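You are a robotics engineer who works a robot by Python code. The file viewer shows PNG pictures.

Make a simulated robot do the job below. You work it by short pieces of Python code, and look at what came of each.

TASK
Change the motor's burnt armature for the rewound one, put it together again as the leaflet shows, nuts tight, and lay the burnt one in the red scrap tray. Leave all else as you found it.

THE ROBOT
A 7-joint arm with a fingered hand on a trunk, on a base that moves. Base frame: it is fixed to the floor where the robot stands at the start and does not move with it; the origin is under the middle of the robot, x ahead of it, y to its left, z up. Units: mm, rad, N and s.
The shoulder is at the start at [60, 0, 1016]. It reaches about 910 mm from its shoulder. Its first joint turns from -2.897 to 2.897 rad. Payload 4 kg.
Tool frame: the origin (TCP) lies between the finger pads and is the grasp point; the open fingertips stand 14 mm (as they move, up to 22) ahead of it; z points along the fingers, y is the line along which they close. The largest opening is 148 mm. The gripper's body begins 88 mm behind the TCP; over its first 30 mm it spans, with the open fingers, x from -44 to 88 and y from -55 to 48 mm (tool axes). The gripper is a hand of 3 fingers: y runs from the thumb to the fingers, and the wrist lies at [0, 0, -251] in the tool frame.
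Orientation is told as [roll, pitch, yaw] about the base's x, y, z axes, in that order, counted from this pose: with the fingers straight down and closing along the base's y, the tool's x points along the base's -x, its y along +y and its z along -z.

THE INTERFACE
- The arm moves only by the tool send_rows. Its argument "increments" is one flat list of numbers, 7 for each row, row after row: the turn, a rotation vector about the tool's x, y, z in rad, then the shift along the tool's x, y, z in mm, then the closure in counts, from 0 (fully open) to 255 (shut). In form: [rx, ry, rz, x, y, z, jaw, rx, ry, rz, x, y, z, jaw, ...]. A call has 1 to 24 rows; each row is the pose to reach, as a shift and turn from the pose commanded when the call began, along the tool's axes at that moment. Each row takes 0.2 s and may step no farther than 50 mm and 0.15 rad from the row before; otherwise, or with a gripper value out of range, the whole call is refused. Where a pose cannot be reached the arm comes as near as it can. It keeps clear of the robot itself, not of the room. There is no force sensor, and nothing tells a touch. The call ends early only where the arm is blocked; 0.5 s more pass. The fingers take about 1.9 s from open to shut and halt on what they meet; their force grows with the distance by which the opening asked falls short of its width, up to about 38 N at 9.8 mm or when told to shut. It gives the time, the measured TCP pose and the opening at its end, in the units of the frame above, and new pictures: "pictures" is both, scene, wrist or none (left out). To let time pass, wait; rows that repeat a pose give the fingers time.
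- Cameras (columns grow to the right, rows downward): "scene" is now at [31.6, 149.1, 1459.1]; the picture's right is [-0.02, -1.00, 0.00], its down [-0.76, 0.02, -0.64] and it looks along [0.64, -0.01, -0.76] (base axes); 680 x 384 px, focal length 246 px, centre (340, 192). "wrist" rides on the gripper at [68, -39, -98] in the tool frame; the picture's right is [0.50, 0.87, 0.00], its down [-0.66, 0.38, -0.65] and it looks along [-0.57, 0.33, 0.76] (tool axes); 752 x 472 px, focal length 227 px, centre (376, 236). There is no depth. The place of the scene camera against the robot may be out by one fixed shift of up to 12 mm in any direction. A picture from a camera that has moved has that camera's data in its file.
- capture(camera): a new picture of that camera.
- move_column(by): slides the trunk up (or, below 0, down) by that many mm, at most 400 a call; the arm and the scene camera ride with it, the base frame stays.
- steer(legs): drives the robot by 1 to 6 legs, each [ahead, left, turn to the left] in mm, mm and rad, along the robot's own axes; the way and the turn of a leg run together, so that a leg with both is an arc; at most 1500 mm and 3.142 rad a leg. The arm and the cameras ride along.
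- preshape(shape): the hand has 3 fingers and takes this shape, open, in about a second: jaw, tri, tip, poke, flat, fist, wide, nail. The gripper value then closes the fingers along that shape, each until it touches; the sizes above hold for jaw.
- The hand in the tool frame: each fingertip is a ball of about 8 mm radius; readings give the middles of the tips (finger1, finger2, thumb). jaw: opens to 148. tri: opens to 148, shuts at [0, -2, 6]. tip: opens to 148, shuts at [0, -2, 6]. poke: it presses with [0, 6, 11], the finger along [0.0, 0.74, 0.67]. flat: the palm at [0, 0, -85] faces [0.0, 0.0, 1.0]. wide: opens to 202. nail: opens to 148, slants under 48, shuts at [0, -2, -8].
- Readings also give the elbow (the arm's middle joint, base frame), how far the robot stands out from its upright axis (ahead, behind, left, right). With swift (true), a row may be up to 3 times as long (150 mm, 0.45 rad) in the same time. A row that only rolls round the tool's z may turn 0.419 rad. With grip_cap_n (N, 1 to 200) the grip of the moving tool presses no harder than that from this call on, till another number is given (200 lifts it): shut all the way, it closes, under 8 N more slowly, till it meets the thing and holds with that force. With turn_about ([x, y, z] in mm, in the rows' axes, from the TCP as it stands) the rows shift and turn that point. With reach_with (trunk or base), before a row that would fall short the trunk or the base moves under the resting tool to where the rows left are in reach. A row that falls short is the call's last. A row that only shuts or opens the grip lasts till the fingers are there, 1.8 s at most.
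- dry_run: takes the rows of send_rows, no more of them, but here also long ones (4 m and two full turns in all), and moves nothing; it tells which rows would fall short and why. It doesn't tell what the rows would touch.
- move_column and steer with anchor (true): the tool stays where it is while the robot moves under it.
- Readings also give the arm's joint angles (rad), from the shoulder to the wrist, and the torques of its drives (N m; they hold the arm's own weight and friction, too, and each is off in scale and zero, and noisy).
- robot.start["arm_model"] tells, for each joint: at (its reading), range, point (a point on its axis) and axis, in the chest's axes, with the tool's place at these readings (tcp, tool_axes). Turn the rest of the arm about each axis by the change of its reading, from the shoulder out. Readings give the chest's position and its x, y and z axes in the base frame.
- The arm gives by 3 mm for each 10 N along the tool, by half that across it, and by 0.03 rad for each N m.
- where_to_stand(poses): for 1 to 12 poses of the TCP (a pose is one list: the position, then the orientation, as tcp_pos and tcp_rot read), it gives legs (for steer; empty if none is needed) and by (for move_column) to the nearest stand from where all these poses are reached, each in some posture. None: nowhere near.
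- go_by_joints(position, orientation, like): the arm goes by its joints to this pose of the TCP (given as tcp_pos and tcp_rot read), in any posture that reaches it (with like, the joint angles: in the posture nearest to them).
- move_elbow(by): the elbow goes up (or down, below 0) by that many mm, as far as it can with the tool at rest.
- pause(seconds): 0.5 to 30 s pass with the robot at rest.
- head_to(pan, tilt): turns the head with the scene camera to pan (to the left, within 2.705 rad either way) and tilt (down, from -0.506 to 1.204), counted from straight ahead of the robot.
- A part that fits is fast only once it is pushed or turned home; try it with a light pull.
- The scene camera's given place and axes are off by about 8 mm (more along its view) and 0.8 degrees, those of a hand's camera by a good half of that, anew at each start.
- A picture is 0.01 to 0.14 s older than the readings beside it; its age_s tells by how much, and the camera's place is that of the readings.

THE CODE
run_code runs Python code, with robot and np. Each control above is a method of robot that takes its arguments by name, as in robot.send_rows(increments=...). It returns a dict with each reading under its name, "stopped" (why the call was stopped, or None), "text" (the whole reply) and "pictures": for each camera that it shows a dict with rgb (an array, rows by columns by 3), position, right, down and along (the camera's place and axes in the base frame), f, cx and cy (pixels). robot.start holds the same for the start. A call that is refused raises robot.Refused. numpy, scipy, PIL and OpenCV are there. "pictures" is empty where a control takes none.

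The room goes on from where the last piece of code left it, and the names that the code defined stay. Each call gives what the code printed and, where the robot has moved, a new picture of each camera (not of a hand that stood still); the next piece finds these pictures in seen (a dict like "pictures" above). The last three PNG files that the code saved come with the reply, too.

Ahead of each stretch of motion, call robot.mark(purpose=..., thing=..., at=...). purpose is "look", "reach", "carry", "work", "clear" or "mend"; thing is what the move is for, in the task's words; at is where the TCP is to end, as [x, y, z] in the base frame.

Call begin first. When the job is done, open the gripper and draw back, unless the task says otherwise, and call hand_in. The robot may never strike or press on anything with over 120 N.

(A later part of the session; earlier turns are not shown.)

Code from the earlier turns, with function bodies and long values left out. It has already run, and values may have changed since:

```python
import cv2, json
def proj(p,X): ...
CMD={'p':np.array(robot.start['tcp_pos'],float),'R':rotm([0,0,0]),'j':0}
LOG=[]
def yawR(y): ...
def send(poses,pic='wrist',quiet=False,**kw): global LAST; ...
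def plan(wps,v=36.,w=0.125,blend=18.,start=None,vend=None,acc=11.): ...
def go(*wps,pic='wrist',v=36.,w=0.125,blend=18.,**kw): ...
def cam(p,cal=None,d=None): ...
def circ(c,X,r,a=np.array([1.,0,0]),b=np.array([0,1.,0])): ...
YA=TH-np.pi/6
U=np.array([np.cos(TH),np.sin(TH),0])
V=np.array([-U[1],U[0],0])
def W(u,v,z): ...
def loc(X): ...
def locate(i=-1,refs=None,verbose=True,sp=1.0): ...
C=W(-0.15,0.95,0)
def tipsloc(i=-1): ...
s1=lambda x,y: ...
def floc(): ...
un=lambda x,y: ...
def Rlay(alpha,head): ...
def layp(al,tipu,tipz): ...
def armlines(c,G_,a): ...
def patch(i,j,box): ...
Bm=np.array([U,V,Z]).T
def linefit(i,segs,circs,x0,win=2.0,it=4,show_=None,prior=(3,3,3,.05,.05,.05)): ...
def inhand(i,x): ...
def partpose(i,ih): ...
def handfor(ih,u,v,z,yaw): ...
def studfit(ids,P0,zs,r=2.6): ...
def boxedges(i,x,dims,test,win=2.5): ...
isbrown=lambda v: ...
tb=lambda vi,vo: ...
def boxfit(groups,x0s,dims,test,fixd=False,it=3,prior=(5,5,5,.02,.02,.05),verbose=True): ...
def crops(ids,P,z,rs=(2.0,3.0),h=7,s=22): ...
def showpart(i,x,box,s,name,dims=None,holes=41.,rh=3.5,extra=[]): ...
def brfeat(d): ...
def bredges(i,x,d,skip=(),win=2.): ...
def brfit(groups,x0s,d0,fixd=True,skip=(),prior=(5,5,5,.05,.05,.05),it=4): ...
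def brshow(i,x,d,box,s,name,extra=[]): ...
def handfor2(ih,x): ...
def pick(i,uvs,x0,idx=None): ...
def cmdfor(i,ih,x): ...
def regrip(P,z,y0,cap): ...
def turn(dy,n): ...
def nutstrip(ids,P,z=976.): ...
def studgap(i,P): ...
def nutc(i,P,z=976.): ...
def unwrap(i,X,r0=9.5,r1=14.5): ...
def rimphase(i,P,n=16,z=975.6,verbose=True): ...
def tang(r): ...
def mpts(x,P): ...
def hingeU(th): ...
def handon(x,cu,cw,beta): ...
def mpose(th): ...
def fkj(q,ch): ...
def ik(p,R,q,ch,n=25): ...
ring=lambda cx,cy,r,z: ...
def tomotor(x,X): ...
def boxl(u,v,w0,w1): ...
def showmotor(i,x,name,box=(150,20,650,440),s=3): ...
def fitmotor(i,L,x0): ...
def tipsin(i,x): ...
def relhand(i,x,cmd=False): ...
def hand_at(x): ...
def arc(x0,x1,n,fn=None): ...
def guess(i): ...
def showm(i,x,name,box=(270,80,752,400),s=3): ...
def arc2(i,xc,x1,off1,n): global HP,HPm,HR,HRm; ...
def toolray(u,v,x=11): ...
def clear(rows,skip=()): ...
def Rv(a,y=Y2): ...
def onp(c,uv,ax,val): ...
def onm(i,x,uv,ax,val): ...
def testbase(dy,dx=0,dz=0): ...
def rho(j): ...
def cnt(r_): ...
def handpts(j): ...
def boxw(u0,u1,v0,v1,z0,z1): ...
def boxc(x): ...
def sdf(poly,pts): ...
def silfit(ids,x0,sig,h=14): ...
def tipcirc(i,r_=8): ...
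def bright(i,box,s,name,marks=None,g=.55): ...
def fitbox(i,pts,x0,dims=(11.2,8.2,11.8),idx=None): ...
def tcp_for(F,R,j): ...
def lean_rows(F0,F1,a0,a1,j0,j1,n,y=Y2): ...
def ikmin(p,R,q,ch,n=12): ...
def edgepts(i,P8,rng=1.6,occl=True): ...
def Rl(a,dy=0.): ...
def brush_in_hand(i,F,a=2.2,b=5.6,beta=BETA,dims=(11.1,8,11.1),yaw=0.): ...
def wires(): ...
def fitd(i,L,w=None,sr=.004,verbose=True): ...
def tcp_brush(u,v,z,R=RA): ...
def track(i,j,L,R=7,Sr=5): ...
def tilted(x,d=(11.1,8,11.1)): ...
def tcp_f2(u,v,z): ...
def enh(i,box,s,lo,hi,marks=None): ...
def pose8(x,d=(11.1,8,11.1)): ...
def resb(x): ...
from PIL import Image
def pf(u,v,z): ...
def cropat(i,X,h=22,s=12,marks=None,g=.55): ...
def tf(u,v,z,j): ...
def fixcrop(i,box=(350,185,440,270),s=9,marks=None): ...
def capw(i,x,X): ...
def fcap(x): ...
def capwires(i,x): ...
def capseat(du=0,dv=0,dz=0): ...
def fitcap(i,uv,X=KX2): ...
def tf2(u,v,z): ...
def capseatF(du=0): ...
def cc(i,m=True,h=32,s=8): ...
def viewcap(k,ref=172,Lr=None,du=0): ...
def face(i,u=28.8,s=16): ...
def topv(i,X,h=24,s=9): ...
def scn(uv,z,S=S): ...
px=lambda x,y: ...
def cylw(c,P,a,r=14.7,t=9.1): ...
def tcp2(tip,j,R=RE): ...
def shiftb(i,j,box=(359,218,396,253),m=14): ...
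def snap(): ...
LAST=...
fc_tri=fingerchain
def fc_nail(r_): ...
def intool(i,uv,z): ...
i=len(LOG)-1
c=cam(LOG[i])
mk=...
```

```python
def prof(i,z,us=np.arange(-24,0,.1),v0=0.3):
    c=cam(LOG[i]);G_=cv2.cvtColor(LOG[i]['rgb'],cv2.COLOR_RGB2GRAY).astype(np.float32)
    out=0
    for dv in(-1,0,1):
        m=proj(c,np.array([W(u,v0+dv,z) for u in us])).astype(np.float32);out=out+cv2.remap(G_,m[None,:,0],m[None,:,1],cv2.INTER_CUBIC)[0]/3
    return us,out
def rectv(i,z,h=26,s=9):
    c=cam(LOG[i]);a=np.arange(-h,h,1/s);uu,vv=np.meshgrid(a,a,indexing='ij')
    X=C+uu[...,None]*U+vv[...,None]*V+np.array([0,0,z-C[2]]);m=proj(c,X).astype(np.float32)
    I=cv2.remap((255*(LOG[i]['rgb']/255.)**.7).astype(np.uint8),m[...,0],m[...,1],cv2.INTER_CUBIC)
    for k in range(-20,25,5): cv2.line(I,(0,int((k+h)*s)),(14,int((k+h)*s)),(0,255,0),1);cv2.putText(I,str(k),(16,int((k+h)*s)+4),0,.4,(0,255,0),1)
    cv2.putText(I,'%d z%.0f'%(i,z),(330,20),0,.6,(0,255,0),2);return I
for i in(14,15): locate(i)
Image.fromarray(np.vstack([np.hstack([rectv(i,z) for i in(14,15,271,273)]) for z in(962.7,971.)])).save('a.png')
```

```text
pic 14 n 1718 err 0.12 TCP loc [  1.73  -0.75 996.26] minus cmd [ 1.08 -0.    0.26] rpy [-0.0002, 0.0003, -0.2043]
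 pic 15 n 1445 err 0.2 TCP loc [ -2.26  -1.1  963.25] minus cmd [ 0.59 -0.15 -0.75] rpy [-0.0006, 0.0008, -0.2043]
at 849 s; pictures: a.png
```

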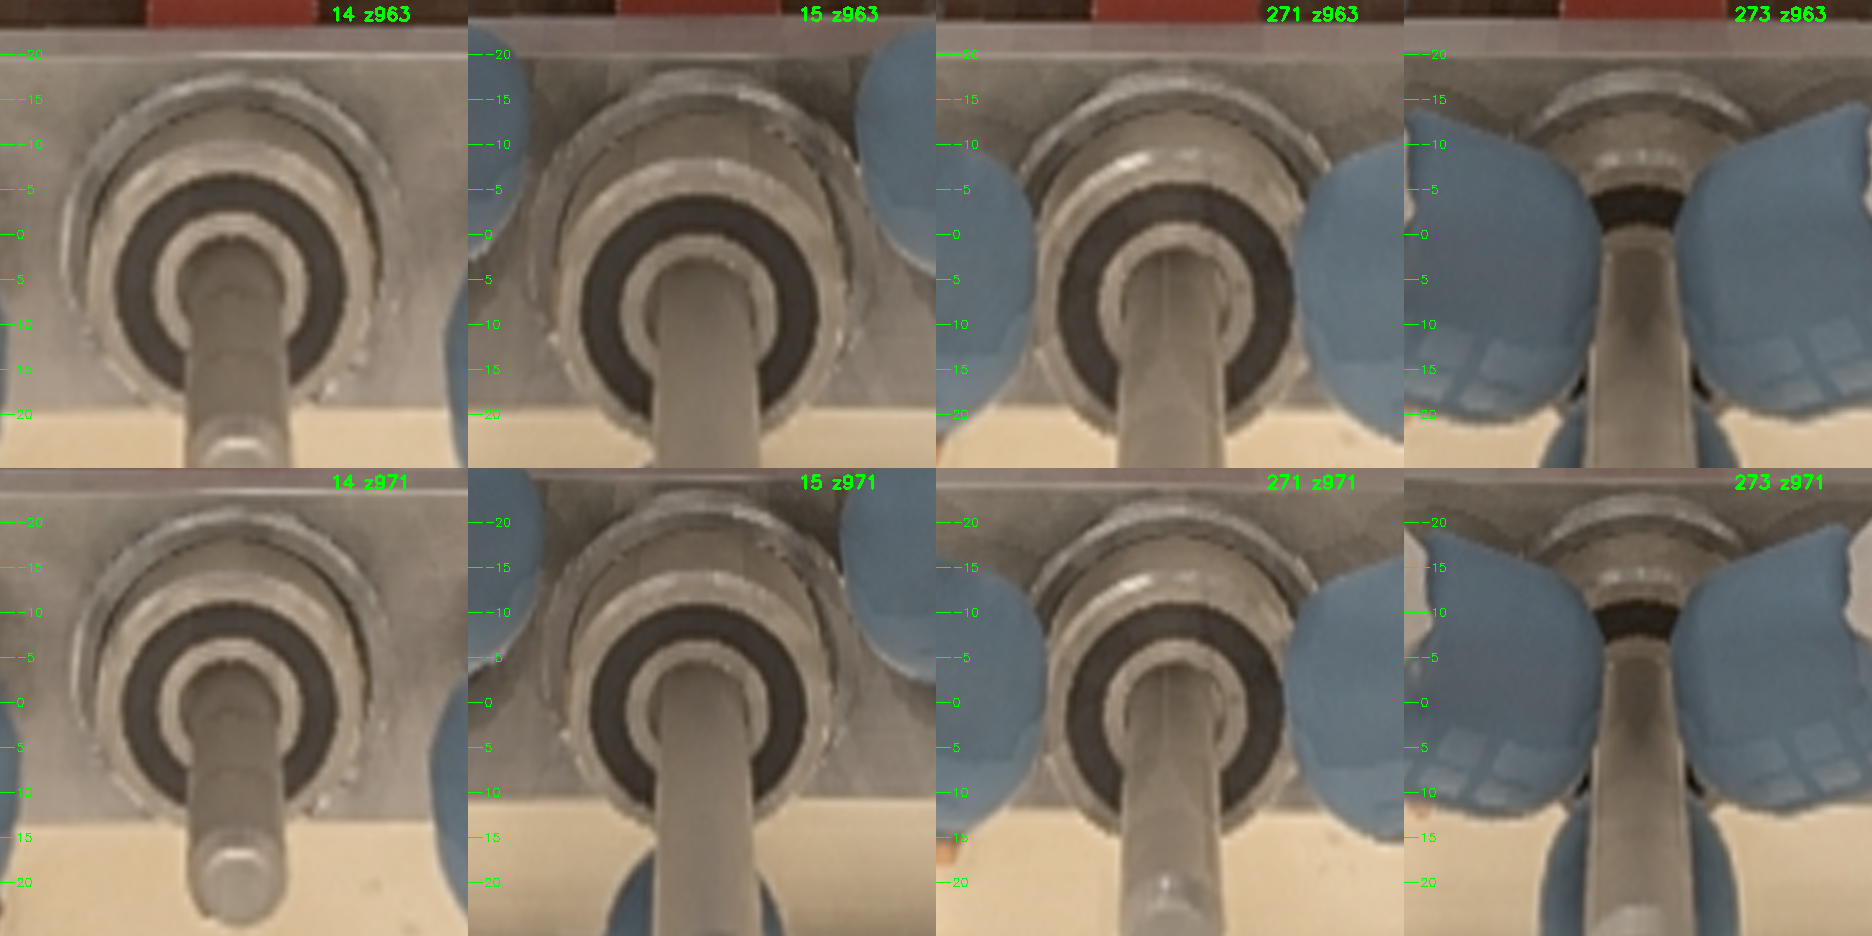

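```python
send([(W(0.0,1.0,963),CMD['R'],234),(W(0.0,1.0,962),CMD['R'],234)],pic=None,quiet=True);print('press',floc(),loc(LAST['tcp_pos']))
robot.mark(purpose='work',thing='bearing: try it with a light pull',at=W(0,0.4,966).tolist())
send([(W(0.4,0.8,966),CMD['R'],234),(W(0.6,0.7,971),CMD['R'],228),(W(0.6,0.7,971.5),CMD['R'],205),(W(0.6,0.7,970),CMD['R'],198),(W(0.6,0.7,966.5),CMD['R'],198),(W(0.6,0.7,964.6),CMD['R'],198)]);i=len(LOG)-1;locate(i);print(floc(),tipsloc(i))
Image.fromarray(np.hstack([rectv(k,971) for k in(15,271,i)])).save('t.png')
```

```text
press [ 1.9 -0.7 14.7] [  0.96   0.2  966.9 ]
t 852.0 pos [429.3, 176.5, 964.0] rot [-0.004, -0.001, -0.199] w 33.0 stop None 
 cmd [429.5  176.36 964.6 ] [0.0, 0.0, -0.205] 198 tips [[21.0, 11.5, -7.5], [-20.0, 11.8, -8.8], [-0.3, -24.7, -8.2]] 
 q [-0.194, 0.323, 0.305, 1.962, -0.127, 0.876, -0.803] tau [-0.15, -10.61, 0.71, -5.56, -0.05, 0.0, 0.04]
 pic 274
 pic 274 n 1389 err 0.19 TCP loc [  0.18   0.55 964.31] minus cmd [-0.42 -0.15 -0.29] rpy [-0.0041, -0.0, -0.2003]
[-0.1  0.   0.2] [[-12.33  20.99 971.76]
 [ 23.41   0.9  973.06]
 [-11.8  -21.01 972.61]]
at 852 s; pictures: scene, wrist, t.png
```

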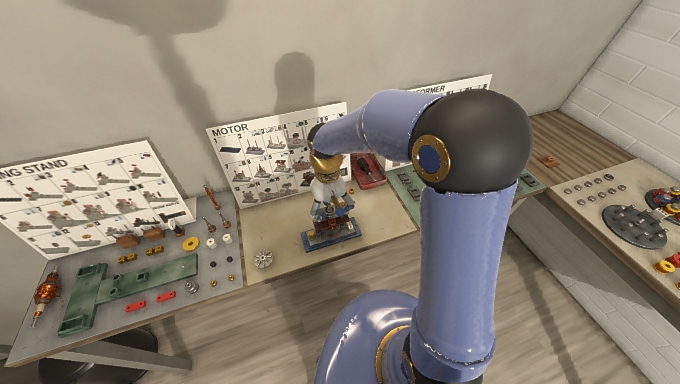

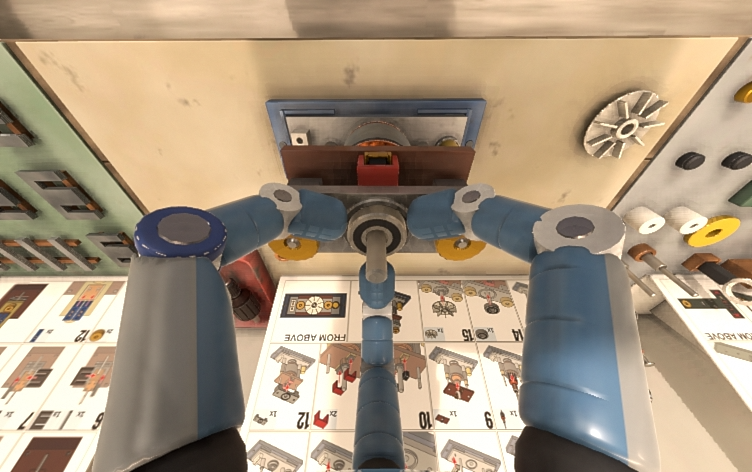

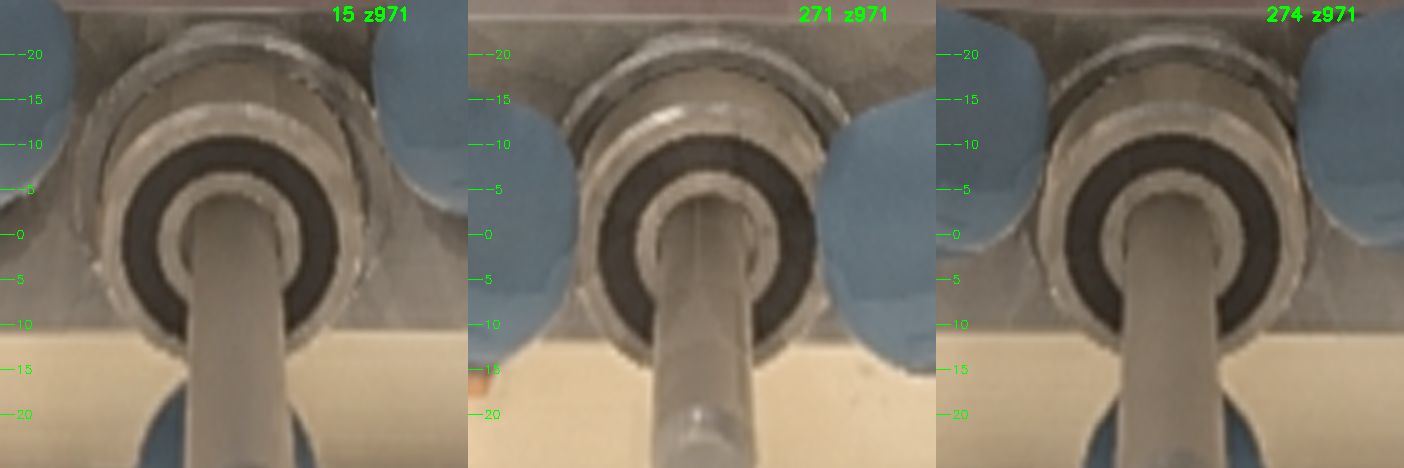

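```python
send([(CMD['p'],CMD['R'],255),(W(0.6,0.7,966),CMD['R'],255),(W(0.6,0.7,967.6),CMD['R'],255)],grip_cap_n=4);i=len(LOG)-1;locate(i);print(floc(),tipsloc(i))
Image.fromarray(np.hstack([rectv(k,971) for k in(15,274,i)])).save('t.png')
```

```text
t 853.7 pos [427.9, 176.1, 967.3] rot [-0.004, -0.001, -0.201] w 23.7 stop None 
 cmd [429.5  176.36 967.6 ] [0.0, 0.0, -0.205] 255 tips [[15.6, 9.5, -8.1], [-17.7, 10.1, -7.5], [-0.3, -18.8, -10.2]] 
 q [-0.194, 0.318, 0.307, 1.958, -0.126, 0.885, -0.805] tau [0.44, -10.92, 0.16, -5.84, -0.36, 0.4, 0.03]
 pic 275
 pic 275 n 1357 err 0.19 TCP loc [  0.05   1.04 967.02] minus cmd [-0.55  0.34 -0.58] rpy [-0.0041, 0.0003, -0.2006]
[ 0.9  1.8 -1.6] [[ -8.76  17.06 975.08]
 [ 20.44   1.04 974.47]
 [ -9.   -15.4  977.29]]
at 854 s; pictures: scene, wrist, t.png
```

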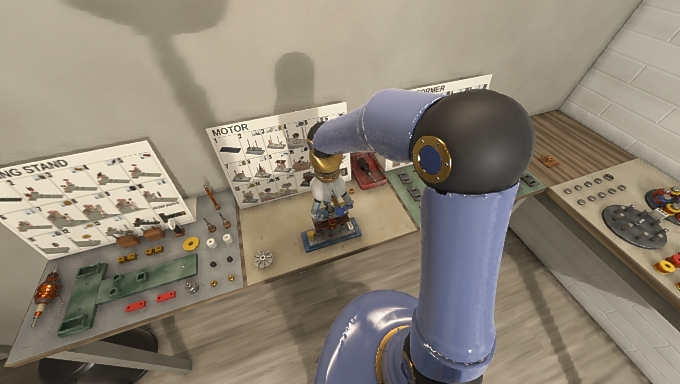

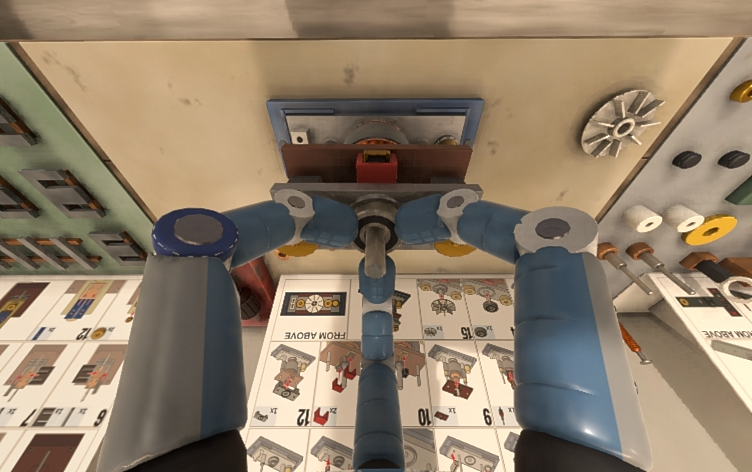

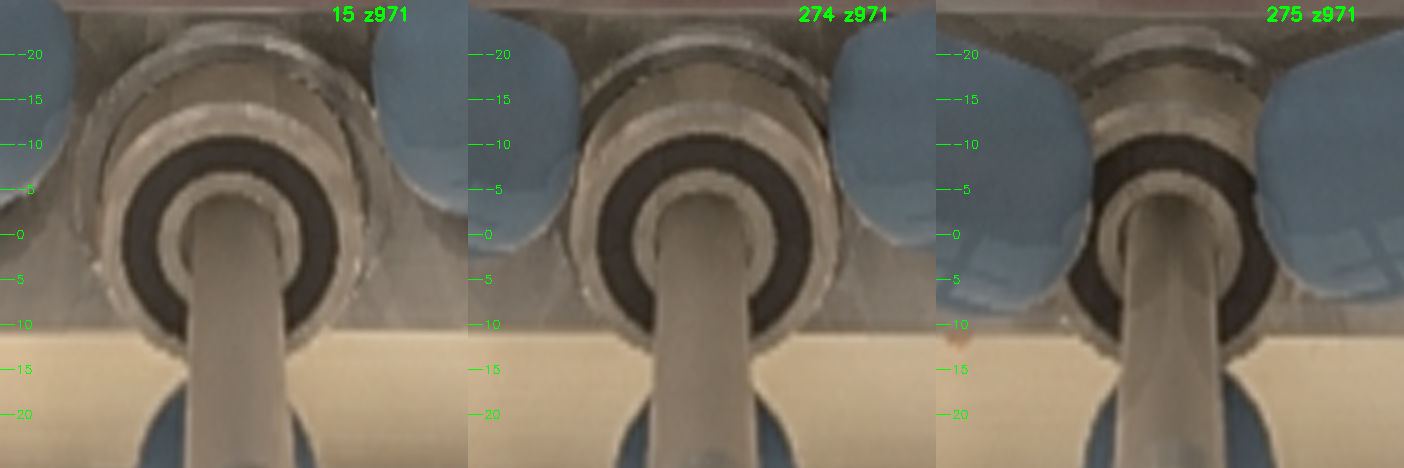

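```python
ims=[]
for i in range(2,12):
    I=np.ascontiguousarray(LOG[i]['rgb'][120:330,250:502]);I=cv2.resize(I,None,fx=1.5,fy=1.5,interpolation=cv2.INTER_CUBIC);cv2.putText(I,str(i),(5,20),0,.7,(0,255,0),2);ims.append(I)
    print(i,loc(LOG[i]['cp']),loc(LOG[i]['tp']),np.round(LOG[i]['tr'],2),np.round(LOG[i]['tips'],1).tolist())
Image.fromarray(np.vstack([np.hstack(ims[k:k+5]) for k in range(0,10,5)])).save('a.png')
def rect2(i,u0,v0,z,h=40,s=8):
    c=cam(LOG[i]);a=np.arange(-h,h,1/s);uu,vv=np.meshgrid(a+u0,a+v0,indexing='ij')
    X=C+uu[...,None]*U+vv[...,None]*V+np.array([0,0,z-C[2]]);m=proj(c,X).astype(np.float32)
    I=cv2.remap(LOG[i]['rgb'],m[...,0],m[...,1],cv2.INTER_CUBIC)
    for k in range(-h+10,h,10):
        q=int((k+h)*s);cv2.line(I,(0,q),(14,q),(0,255,0),1);cv2.putText(I,'%.0f'%(k+u0),(16,q+4),0,.4,(0,255,0),1)
        cv2.line(I,(q,0),(q,14),(0,255,0),1);cv2.putText(I,'%.0f'%(k+v0),(q-10,26),0,.4,(0,255,0),1)
    cv2.drawMarker(I,(h*s,h*s),(255,0,0),cv2.MARKER_CROSS,14,1)
    cv2.putText(I,'%d z%.0f'%(i,z),(2*h*s-130,2*h*s-10),0,.6,(0,255,0),2);return I
Image.fromarray(np.hstack([rect2(k,-15,225,z) for k,z in((267,846),(267,833),(275,846))])).save('b.png')
```

```text
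2 [  -6.29   -5.83 1040.  ] [  -4.59   -5.76 1040.5 ] [ 0.   -0.   -0.55] [[71.2, 40.9, 5.6], [-70.2, 40.6, 5.9], [0.0, -82.0, 6.4]]
3 [   0.62   -0.21 1008.  ] [   0.96    0.2  1007.7 ] [-0.   0.  -0.2] [[29.6, 17.2, 3.8], [-29.9, 16.4, 4.4], [0.5, -45.5, 4.8]]
4 [  0.08  -0.54 990.  ] [  0.93  -0.84 991.8 ] [ 0.   0.  -0.2] [[25.0, 14.0, 6.4], [-23.3, 12.8, 6.6], [0.2, -25.2, 4.8]]
5 [   0.08   -0.54 1000.  ] [   1.47   -1.13 1000.1 ] [-0.   0.  -0.2] [[25.0, 14.0, 6.4], [-23.3, 12.8, 6.6], [0.2, -25.2, 4.8]]
6 [   0.08   84.46 1022.  ] [   1.3    83.18 1022.5 ] [-0.   0.  -0.2] [[24.9, 12.6, 5.8], [-23.3, 12.8, 6.6], [0.2, -25.2, 4.8]]
7 [-14.25 223.98 848.  ] [-13.28 223.01 846.6 ] [-0.   0.  -0.2] [[24.9, 12.6, 5.8], [-23.3, 12.8, 6.6], [0.2, -25.2, 4.8]]
8 [-14.25 223.98 845.5 ] [-13.85 225.41 847.1 ] [-0.   0.  -0.2] [[24.9, 12.6, 5.8], [-23.3, 12.8, 6.6], [-0.2, -26.6, 5.3]]
9 [-14.25 223.98 885.  ] [-14.2  223.73 886.  ] [ 0.   0.  -0.2] [[33.6, 18.6, 6.1], [-33.8, 18.6, 5.7], [0.7, -38.6, 6.9]]
10 [  0.65  -0.75 992.  ] [  1.44   0.04 991.4 ] [-0.   0.  -0.2] [[22.5, 13.0, 6.2], [-23.1, 12.9, 5.5], [-0.3, -25.4, 5.7]]
11 [  0.65  -0.75 975.  ] [  1.79  -1.76 975.9 ] [-0.   0.  -0.2] [[22.5, 13.0, 6.2], [-23.1, 12.9, 5.5], [-0.3, -25.4, 5.7]]
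at 854 s; pictures: a.png, b.png
```

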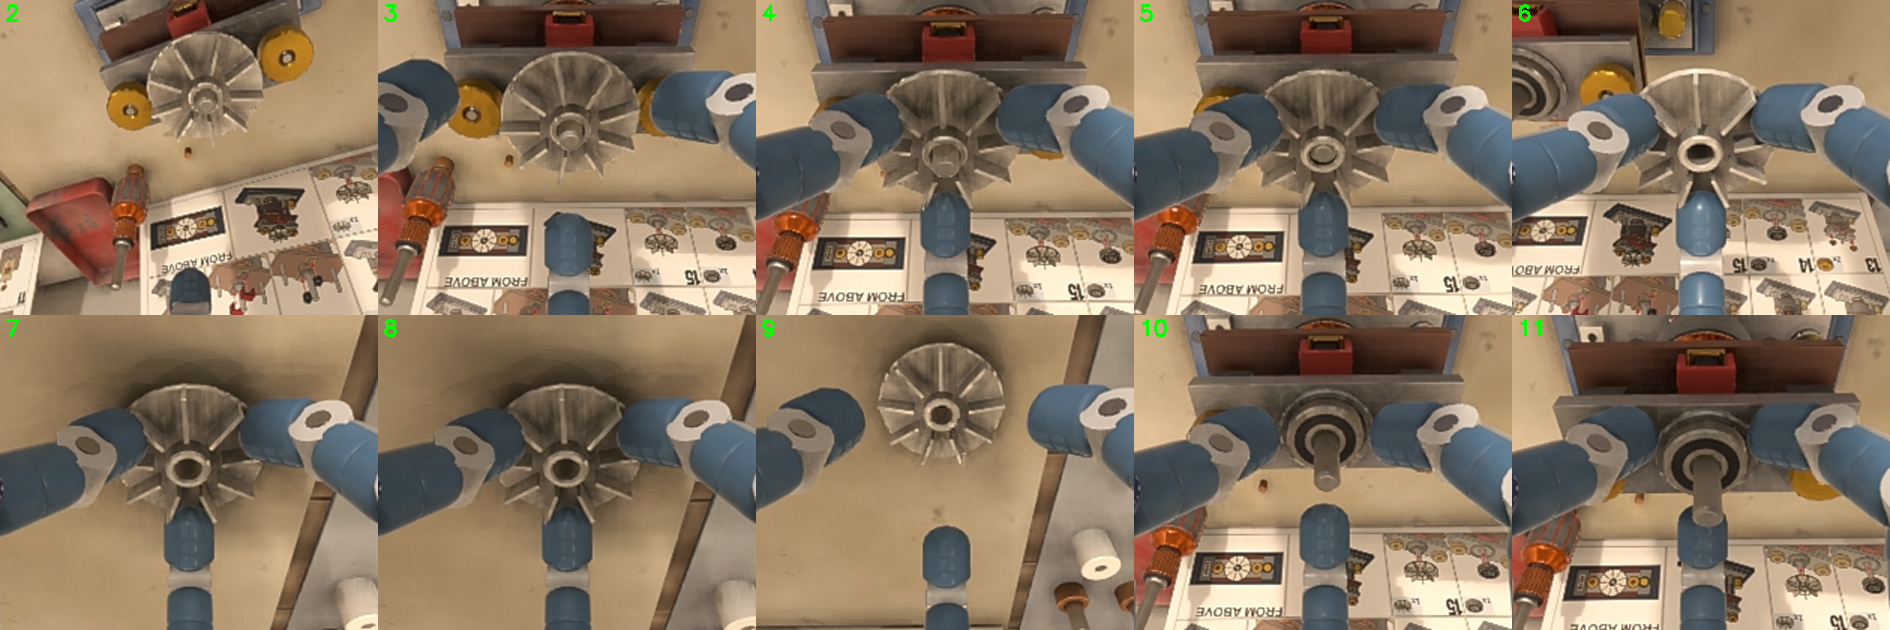

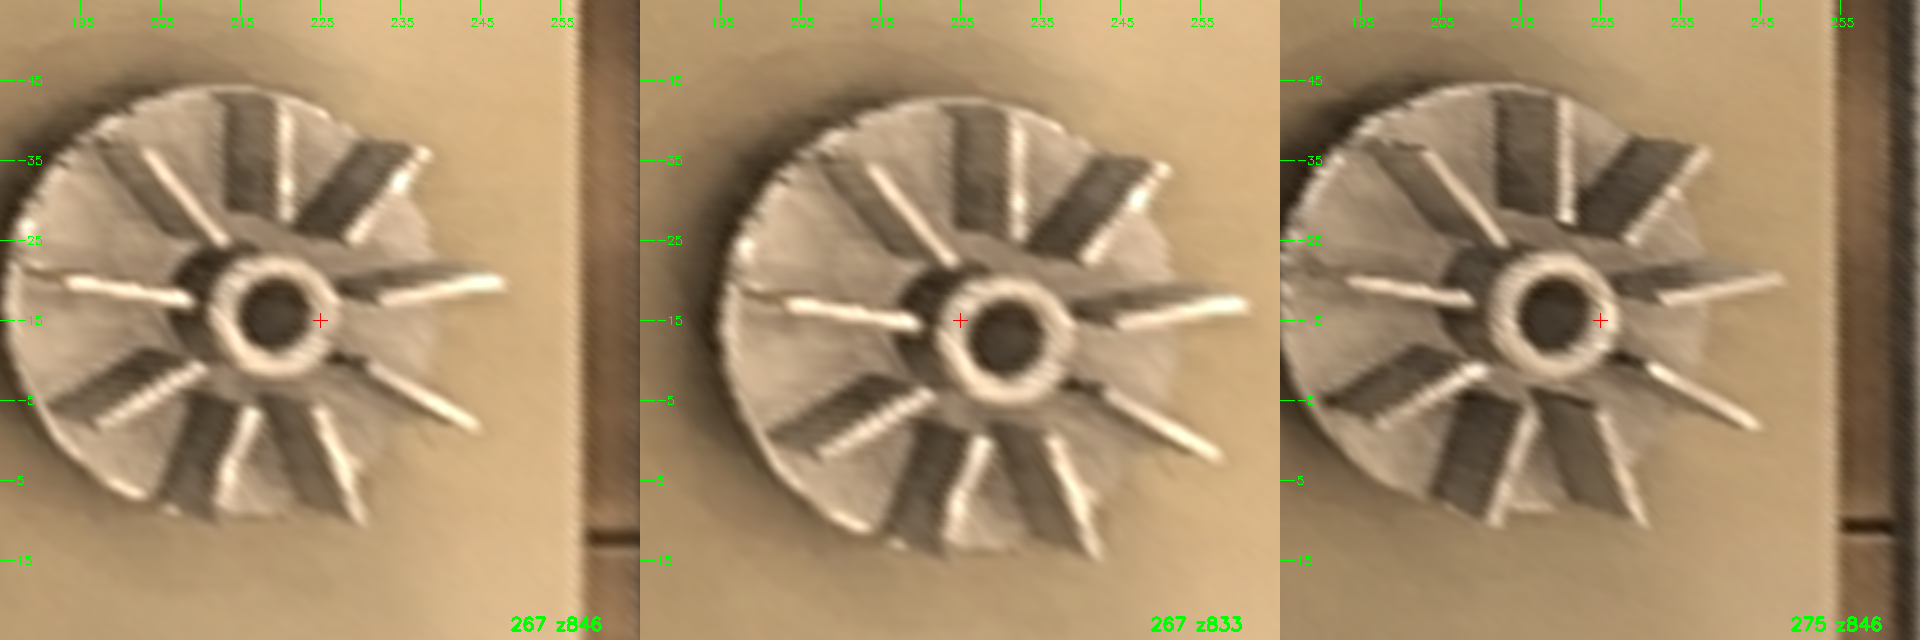

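```python
robot.mark(purpose='reach',thing='fan',at=W(-15,221,847).tolist())
r0=[(W(0.6,0.7,967.6),CMD['R'],200)]
rows=plan([(W(0.6,1,985),YA,186,12),(W(0,8,1012),YA,180,22),(W(-8,130,1005),YA,110,36),(W(-14,212,915),YA,0,36)],v=36,blend=25,start=r0[0])
print(len(rows),clear([(p,R,max(j,150)) for p,R,j in rows]))
fingerchain=fc_tri;print(clear([r_ for r_ in rows if r_[2]<150]))
```

```text
13 {'foot': (108.2, 12), 'body': (45.3, 0), 'plate': (36.8, 0), 'caps': (21.3, 0), 'brk': (10.6, 0), 'shaft': (8.3, 0), 'nutR': (-1.6, 0), 'studL': (8.0, 0), 'capac': (94.0, 10), 'peg': (171.6, 0), 'mat': (87.2, 12), 'fan': (67.5, 12), 'nutL': (-2.2, 0), 'socket': (197.4, 0), 'tray': (218.8, 0), 'foot2': (110.8, 12), 'foot3': (109.2, 12), 'term': (118.1, 0), 'leaf': (143.4, 12)}
{'foot': (84.0, 7), 'body': (60.7, 3), 'plate': (56.5, 3), 'caps': (58.7, 0), 'brk': (31.2, 0), 'shaft': (45.6, 0), 'nutR': (77.5, 0), 'studL': (27.8, 0), 'capac': (77.5, 5), 'peg': (228.7, 0), 'mat': (74.7, 7), 'fan': (61.7, 7), 'nutL': (20.1, 0), 'socket': (270.4, 0), 'tray': (299.0, 0), 'foot2': (87.4, 7), 'foot3': (86.7, 7), 'term': (170.9, 0), 'leaf': (136.3, 7)}
at 854 s; pictures: none, as the robot has not moved
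```

```python
send(r0+rows,pic=None,quiet=True,grip_cap_n=30)
LAST=robot.preshape(shape='tri');CMD['j']=0
go((W(-14.5,219,890),YA,70,20),(W(-14.5,221,864),YA,135,12),v=20,blend=8);i=len(LOG)-1;locate(i);print(tipsloc(i))
Image.fromarray(np.hstack([rect2(i,-15,221,z) for z in(846.5,836)])).save('t.png')
```

```text
t 862.4 pos [343.6, 380.4, 863.1] rot [-0.004, -0.001, -0.201] w 73.8 stop None 
 cmd [346.07 380.81 864.  ] [0.0, 0.0, -0.205] 135.0 tips [[38.6, 21.8, 5.8], [-38.5, 22.0, 6.0], [0.0, -46.1, 6.6]] 
 q [-0.682, 0.679, 0.335, 1.761, -0.307, 0.756, -0.194] tau [-0.37, -15.14, 1.27, -4.84, -0.12, 0.02, 0.0]
 pic 276
 pic 276 n 217 err 0.74 TCP loc [-15.7  220.48 864.06] minus cmd [-1.2  -0.52  0.06] rpy [-0.0057, 0.0006, -0.2007]
[[-38.4  258.54 858.16]
 [ 28.62 220.43 857.91]
 [-38.62 180.44 857.72]]
at 862 s; pictures: scene, wrist, t.png
```

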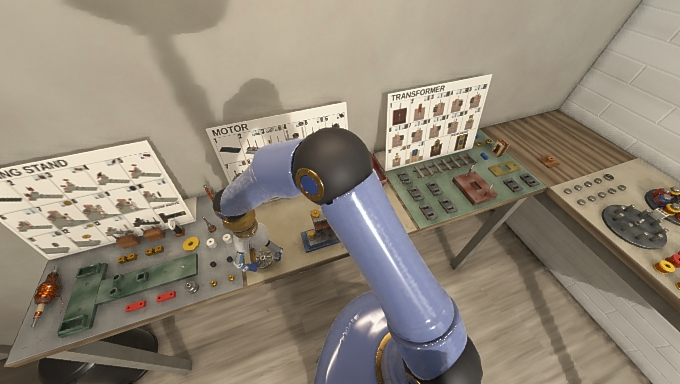

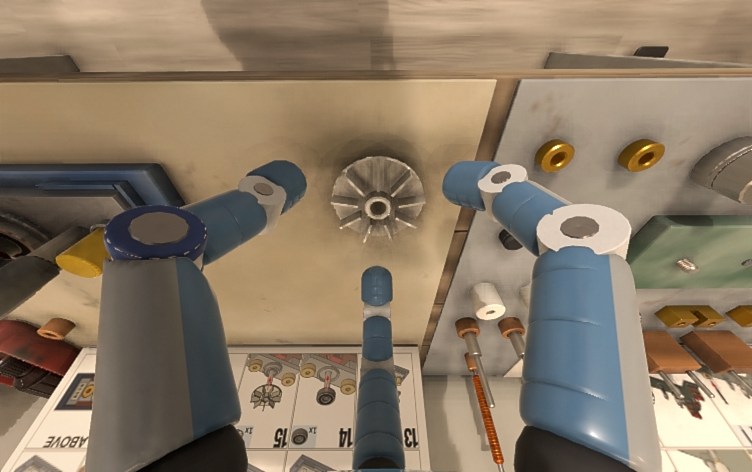

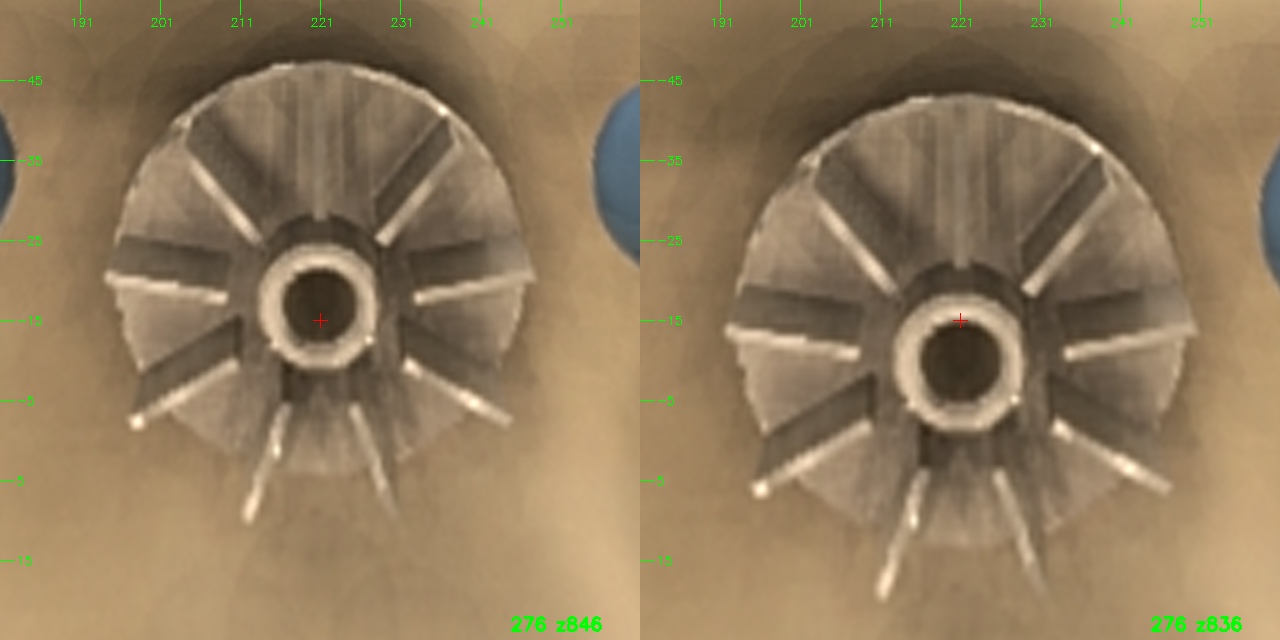

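```python
rows=plan([(W(-14.3,221.5,847.4),YA,158,7)],v=7)
send(rows+[(rows[-1][0],rows[-1][1],255)],grip_cap_n=12);i=len(LOG)-1;locate(i);print(tipsloc(i),floc())
Image.fromarray(np.hstack([fixcrop(k,(306,160,446,290),6) for k in(8,i)])).save('t.png')
```

```text
t 864.7 pos [345.7, 377.6, 846.2] rot [-0.004, -0.001, -0.201] w 41.1 stop None 
 cmd [346.1  381.35 847.4 ] [0.0, 0.0, -0.205] 255 tips [[24.2, 14.1, 5.2], [-24.0, 12.9, 5.4], [-0.2, -27.3, 5.1]] 
 q [-0.691, 0.712, 0.321, 1.765, -0.321, 0.721, -0.185] tau [0.09, -13.68, 1.62, -4.37, 0.03, 0.12, 0.02]
 pic 277
 pic 277 n 155 err 0.77 TCP loc [-15.72 219.84 846.56] minus cmd [-1.42 -1.66 -0.84] rpy [-0.0041, -0.0012, -0.1999]
[[-29.75 244.06 841.28]
 [ 11.51 219.12 841.14]
 [-29.09 196.01 841.58]] [0.4 0.2 1.3]
at 865 s; pictures: scene, wrist, t.png
```

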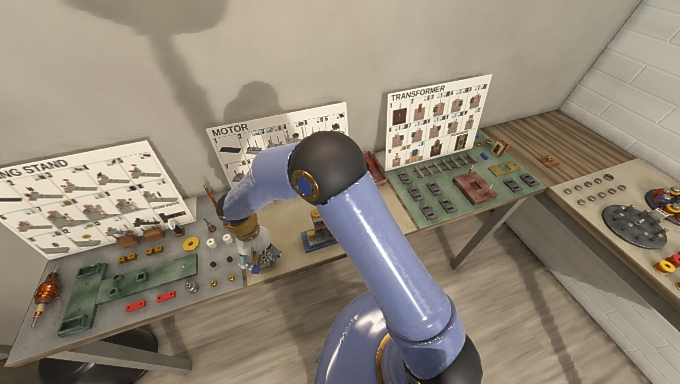

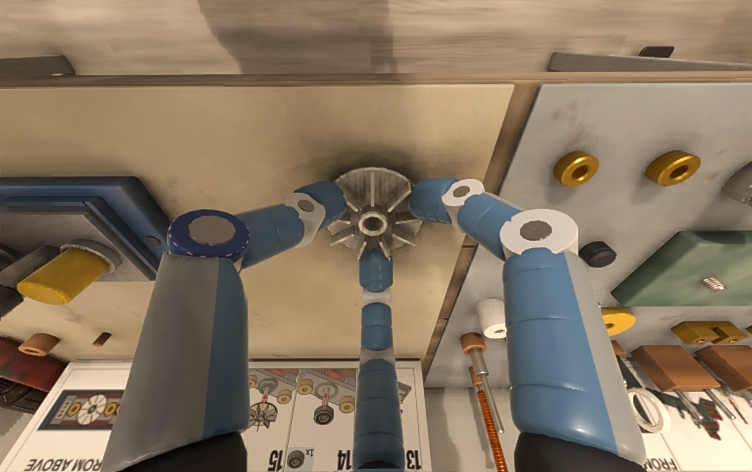

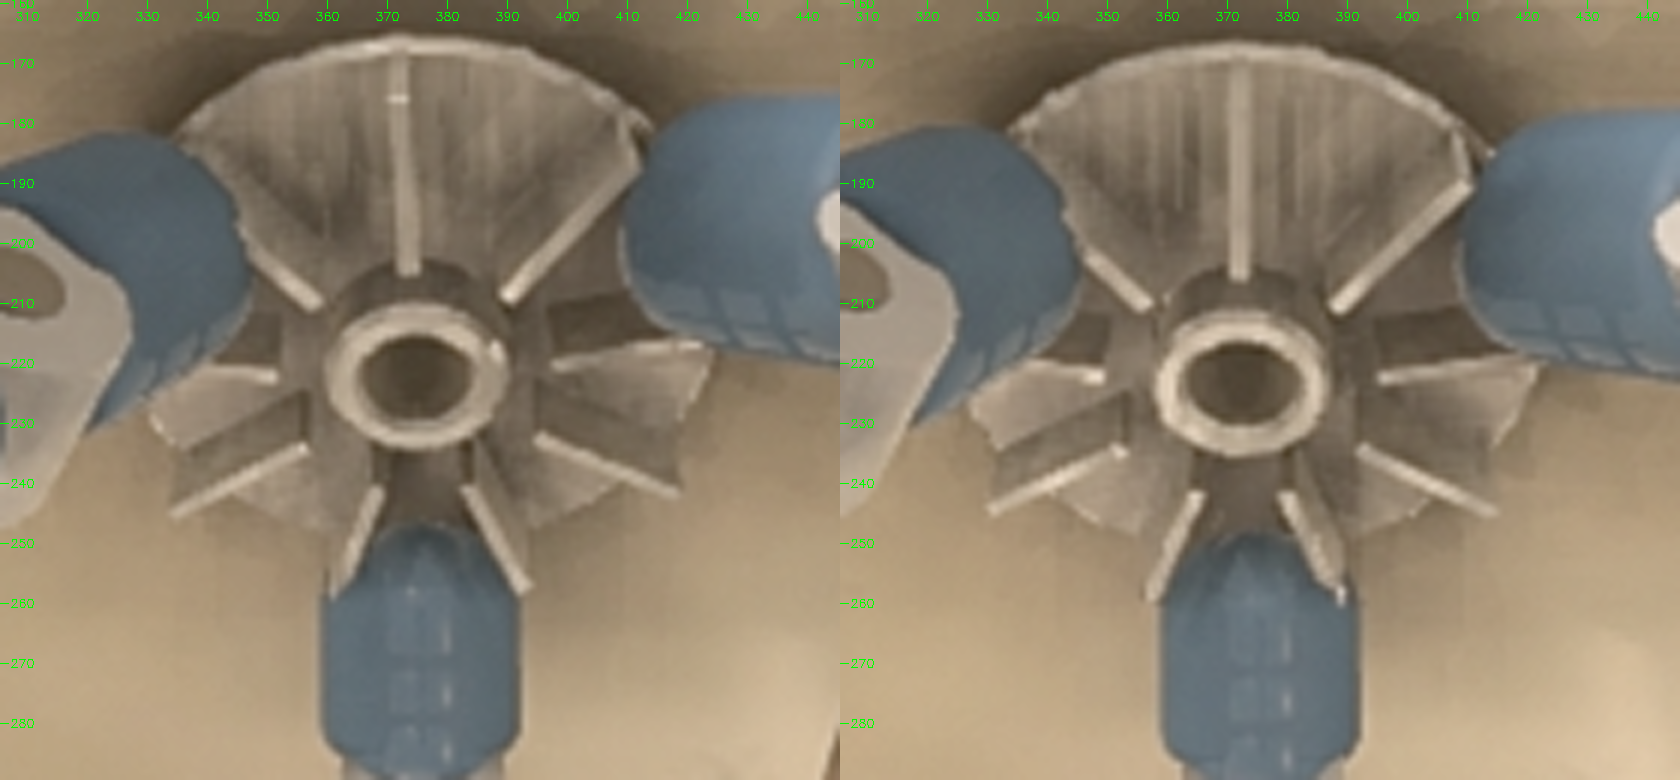

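```python
robot.mark(purpose='carry',thing='fan',at=W(0.4,1.5,992).tolist())
go((W(-14,220,885),YA,255,13),v=13);i=len(LOG)-1;print(shiftb(277,i,box=(350,200,396,246)))
Image.fromarray(np.hstack([fixcrop(k,(306,160,446,290),6) for k in(277,i)])).save('t.png')
```

```text
t 865.9 pos [346.2, 378.4, 884.1] rot [-0.004, -0.001, -0.201] w 41.0 stop None 
 cmd [346.86 380.02 885.  ] [0.0, 0.0, -0.205] 255.0 tips [[24.7, 12.8, 5.4], [-23.4, 14.3, 4.6], [0.1, -26.3, 5.3]] 
 q [-0.668, 0.639, 0.349, 1.756, -0.29, 0.799, -0.211] tau [0.39, -14.96, 1.79, -5.57, 0.05, 0.17, -0.04]
 pic 278
[ 0.75 -0.17  0.94]
at 866 s; pictures: scene, wrist, t.png
```

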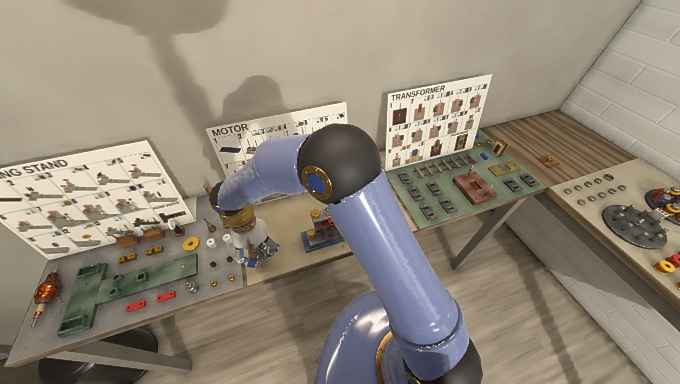

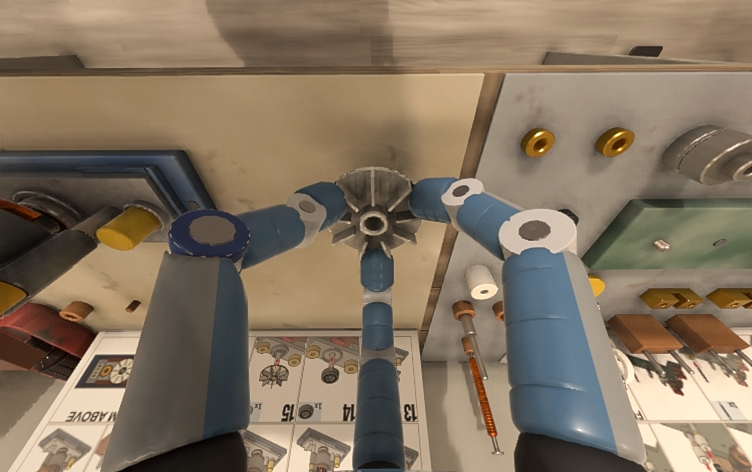

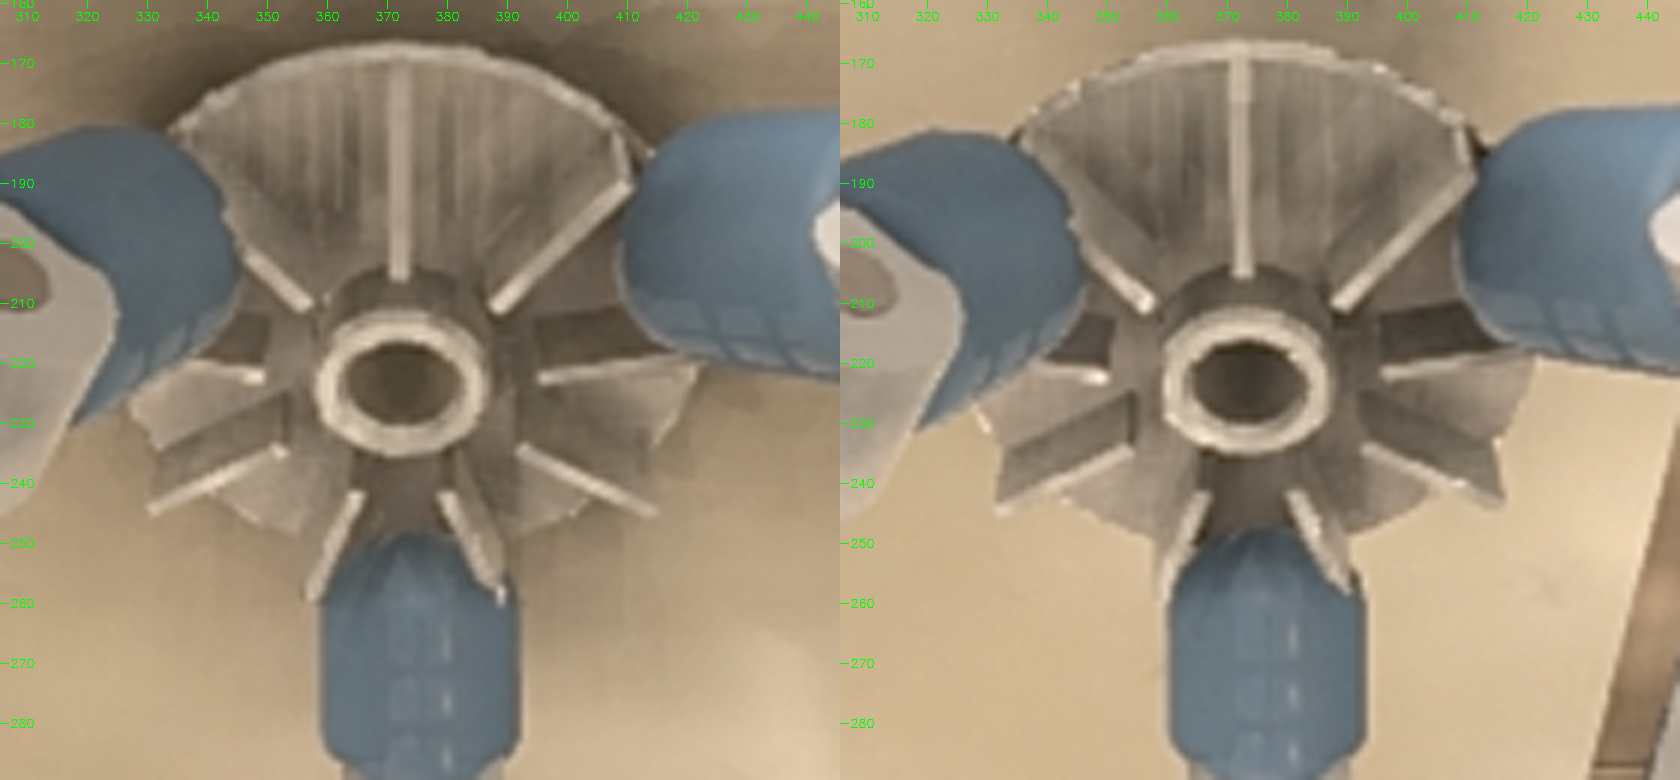

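```python
for k in(4,5): locate(k)
def shaftmk(k,P): c=cam(LOG[k]);return [circ(c,W(P[0],P[1],995.5),4.4)]
Image.fromarray(np.vstack([np.hstack([fixcrop(k,(350,200,400,250),12,shaftmk(k,(0.4,-0.5))) for k in(4,5)]+[fixcrop(278,(350,200,400,250),12)]),np.hstack([fixcrop(k,(350,235,400,285),12,shaftmk(k,(0.3,0.15))) for k in(272,274,275)])])).save('t.png')
for z in(-1,0,1,2):
    X=intool(278,(373.35,223.5),z);print(z,Bm.T@(yawR(YA)@X))
```

```text
pic 4 n 1548 err 0.12 TCP loc [  1.31  -1.04 991.42] minus cmd [ 1.23 -0.5   1.42] rpy [0.0008, -0.0008, -0.2038]
 pic 5 n 1567 err 0.11 TCP loc [  1.04  -0.99 999.9 ] minus cmd [ 0.96 -0.45 -0.1 ] rpy [0.0002, 0.0001, -0.2045]
-1 [-4.15 -1.89  1.  ]
0 [-3.37 -1.9   0.  ]
1 [-2.59 -1.91 -1.  ]
2 [-1.81 -1.92 -2.  ]
at 866 s; pictures: t.png
```

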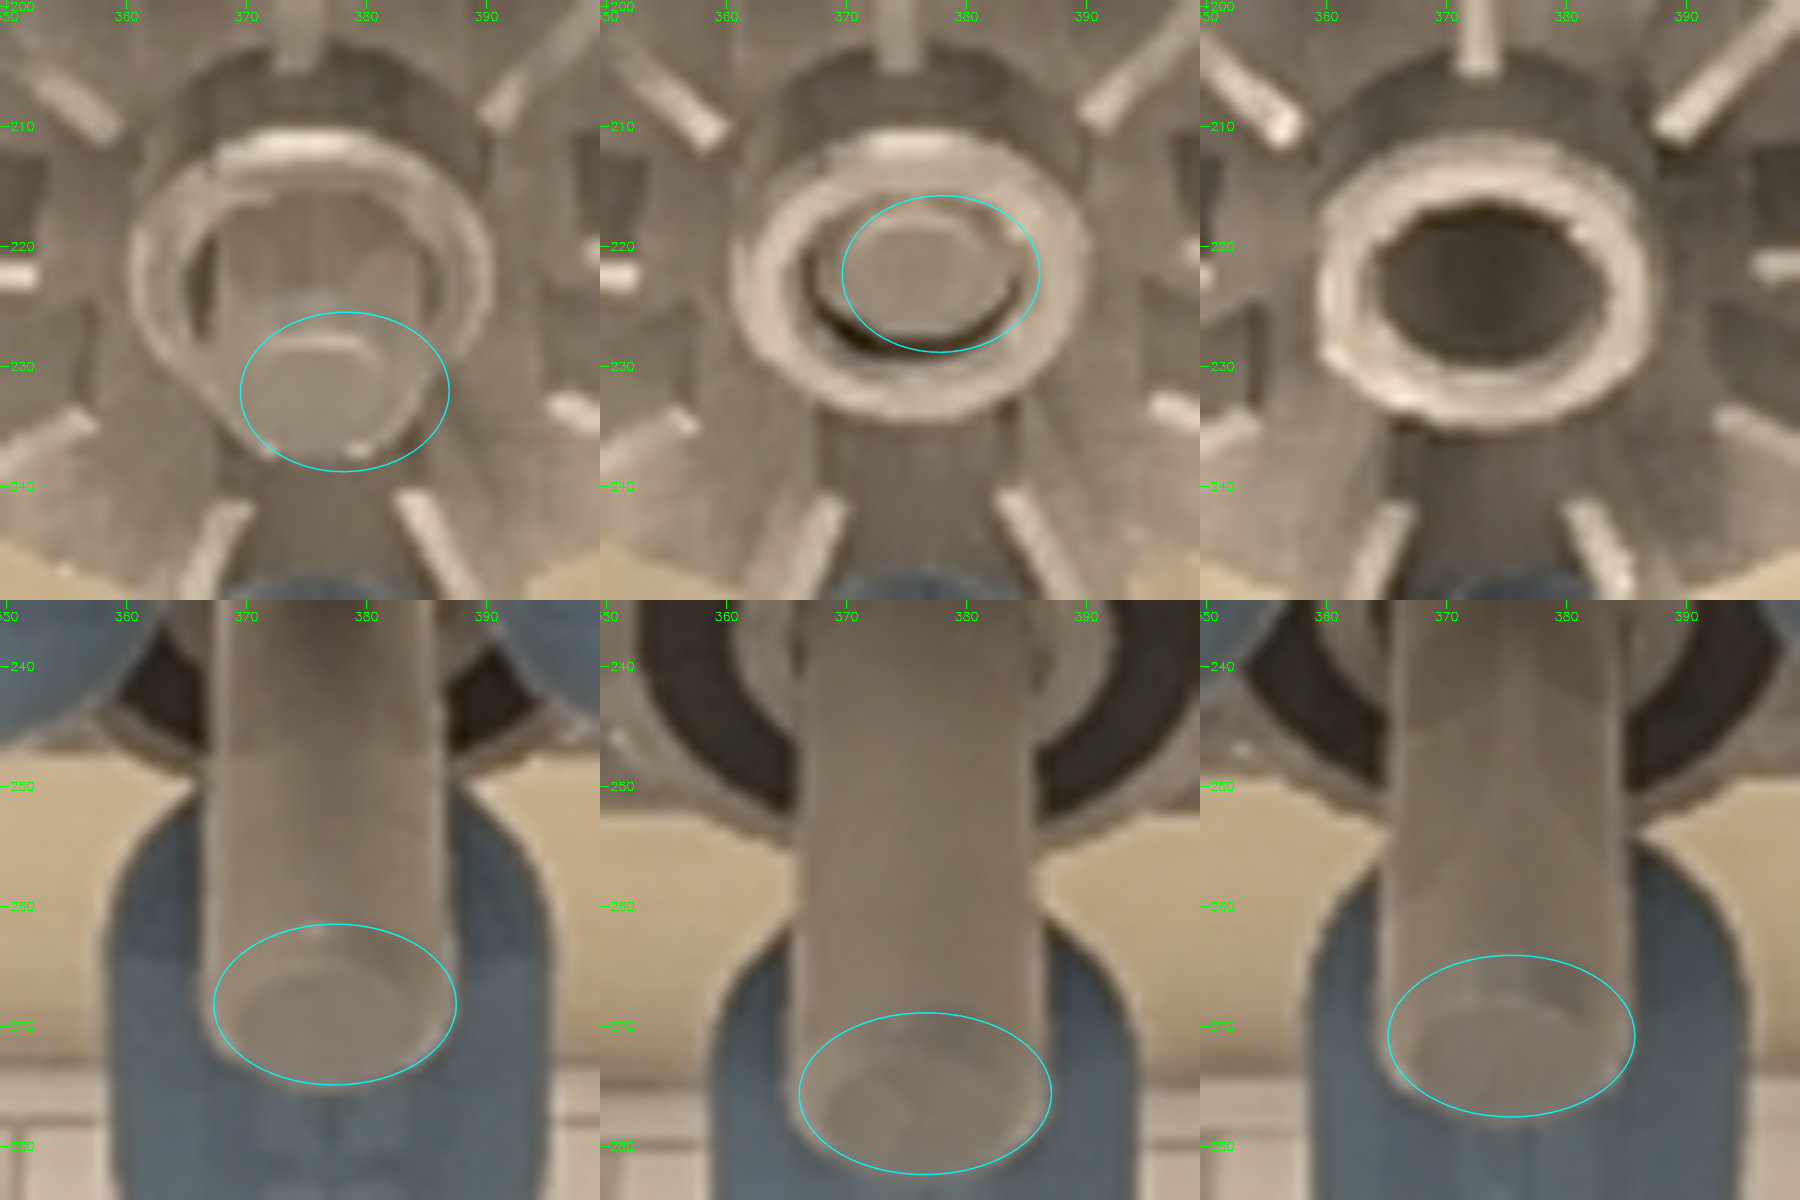

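```python
def rect3(i,u0,v0,z,h=9,s=24):
    c=cam(LOG[i]);a=np.arange(-h,h,1/s);uu,vv=np.meshgrid(a+u0,a+v0,indexing='ij')
    X=C+uu[...,None]*U+vv[...,None]*V+np.array([0,0,z-C[2]]);m=proj(c,X).astype(np.float32)
    I=cv2.remap(LOG[i]['rgb'],m[...,0],m[...,1],cv2.INTER_CUBIC).astype(np.float32);lo,hi=np.percentile(I[s*4:-s*4,s*4:-s*4],[1,99.5]);I=np.clip((I-lo)/(hi-lo)*200+30,0,255).astype(np.uint8)
    for k in range(-h+1,h):
        q=int((k+h)*s);cv2.line(I,(0,q),(8 if k else 20,q),(0,255,0),1);cv2.line(I,(q,0),(q,8 if k else 20),(0,255,0),1)
    cv2.drawMarker(I,(h*s,h*s),(255,0,0),cv2.MARKER_CROSS,14,1);cv2.circle(I,(h*s,h*s),int(3*s),(0,255,255),1,cv2.LINE_AA)
    cv2.putText(I,'%d'%i,(2*h*s-60,2*h*s-10),0,.6,(0,255,0),2);return I
Image.fromarray(np.vstack([np.hstack([rect3(k,0,0,996.3) for k in ks]) for ks in((4,5,14,15),(271,272,274,275))])).save('t.png')
```

```text
at 866 s; pictures: t.png
```

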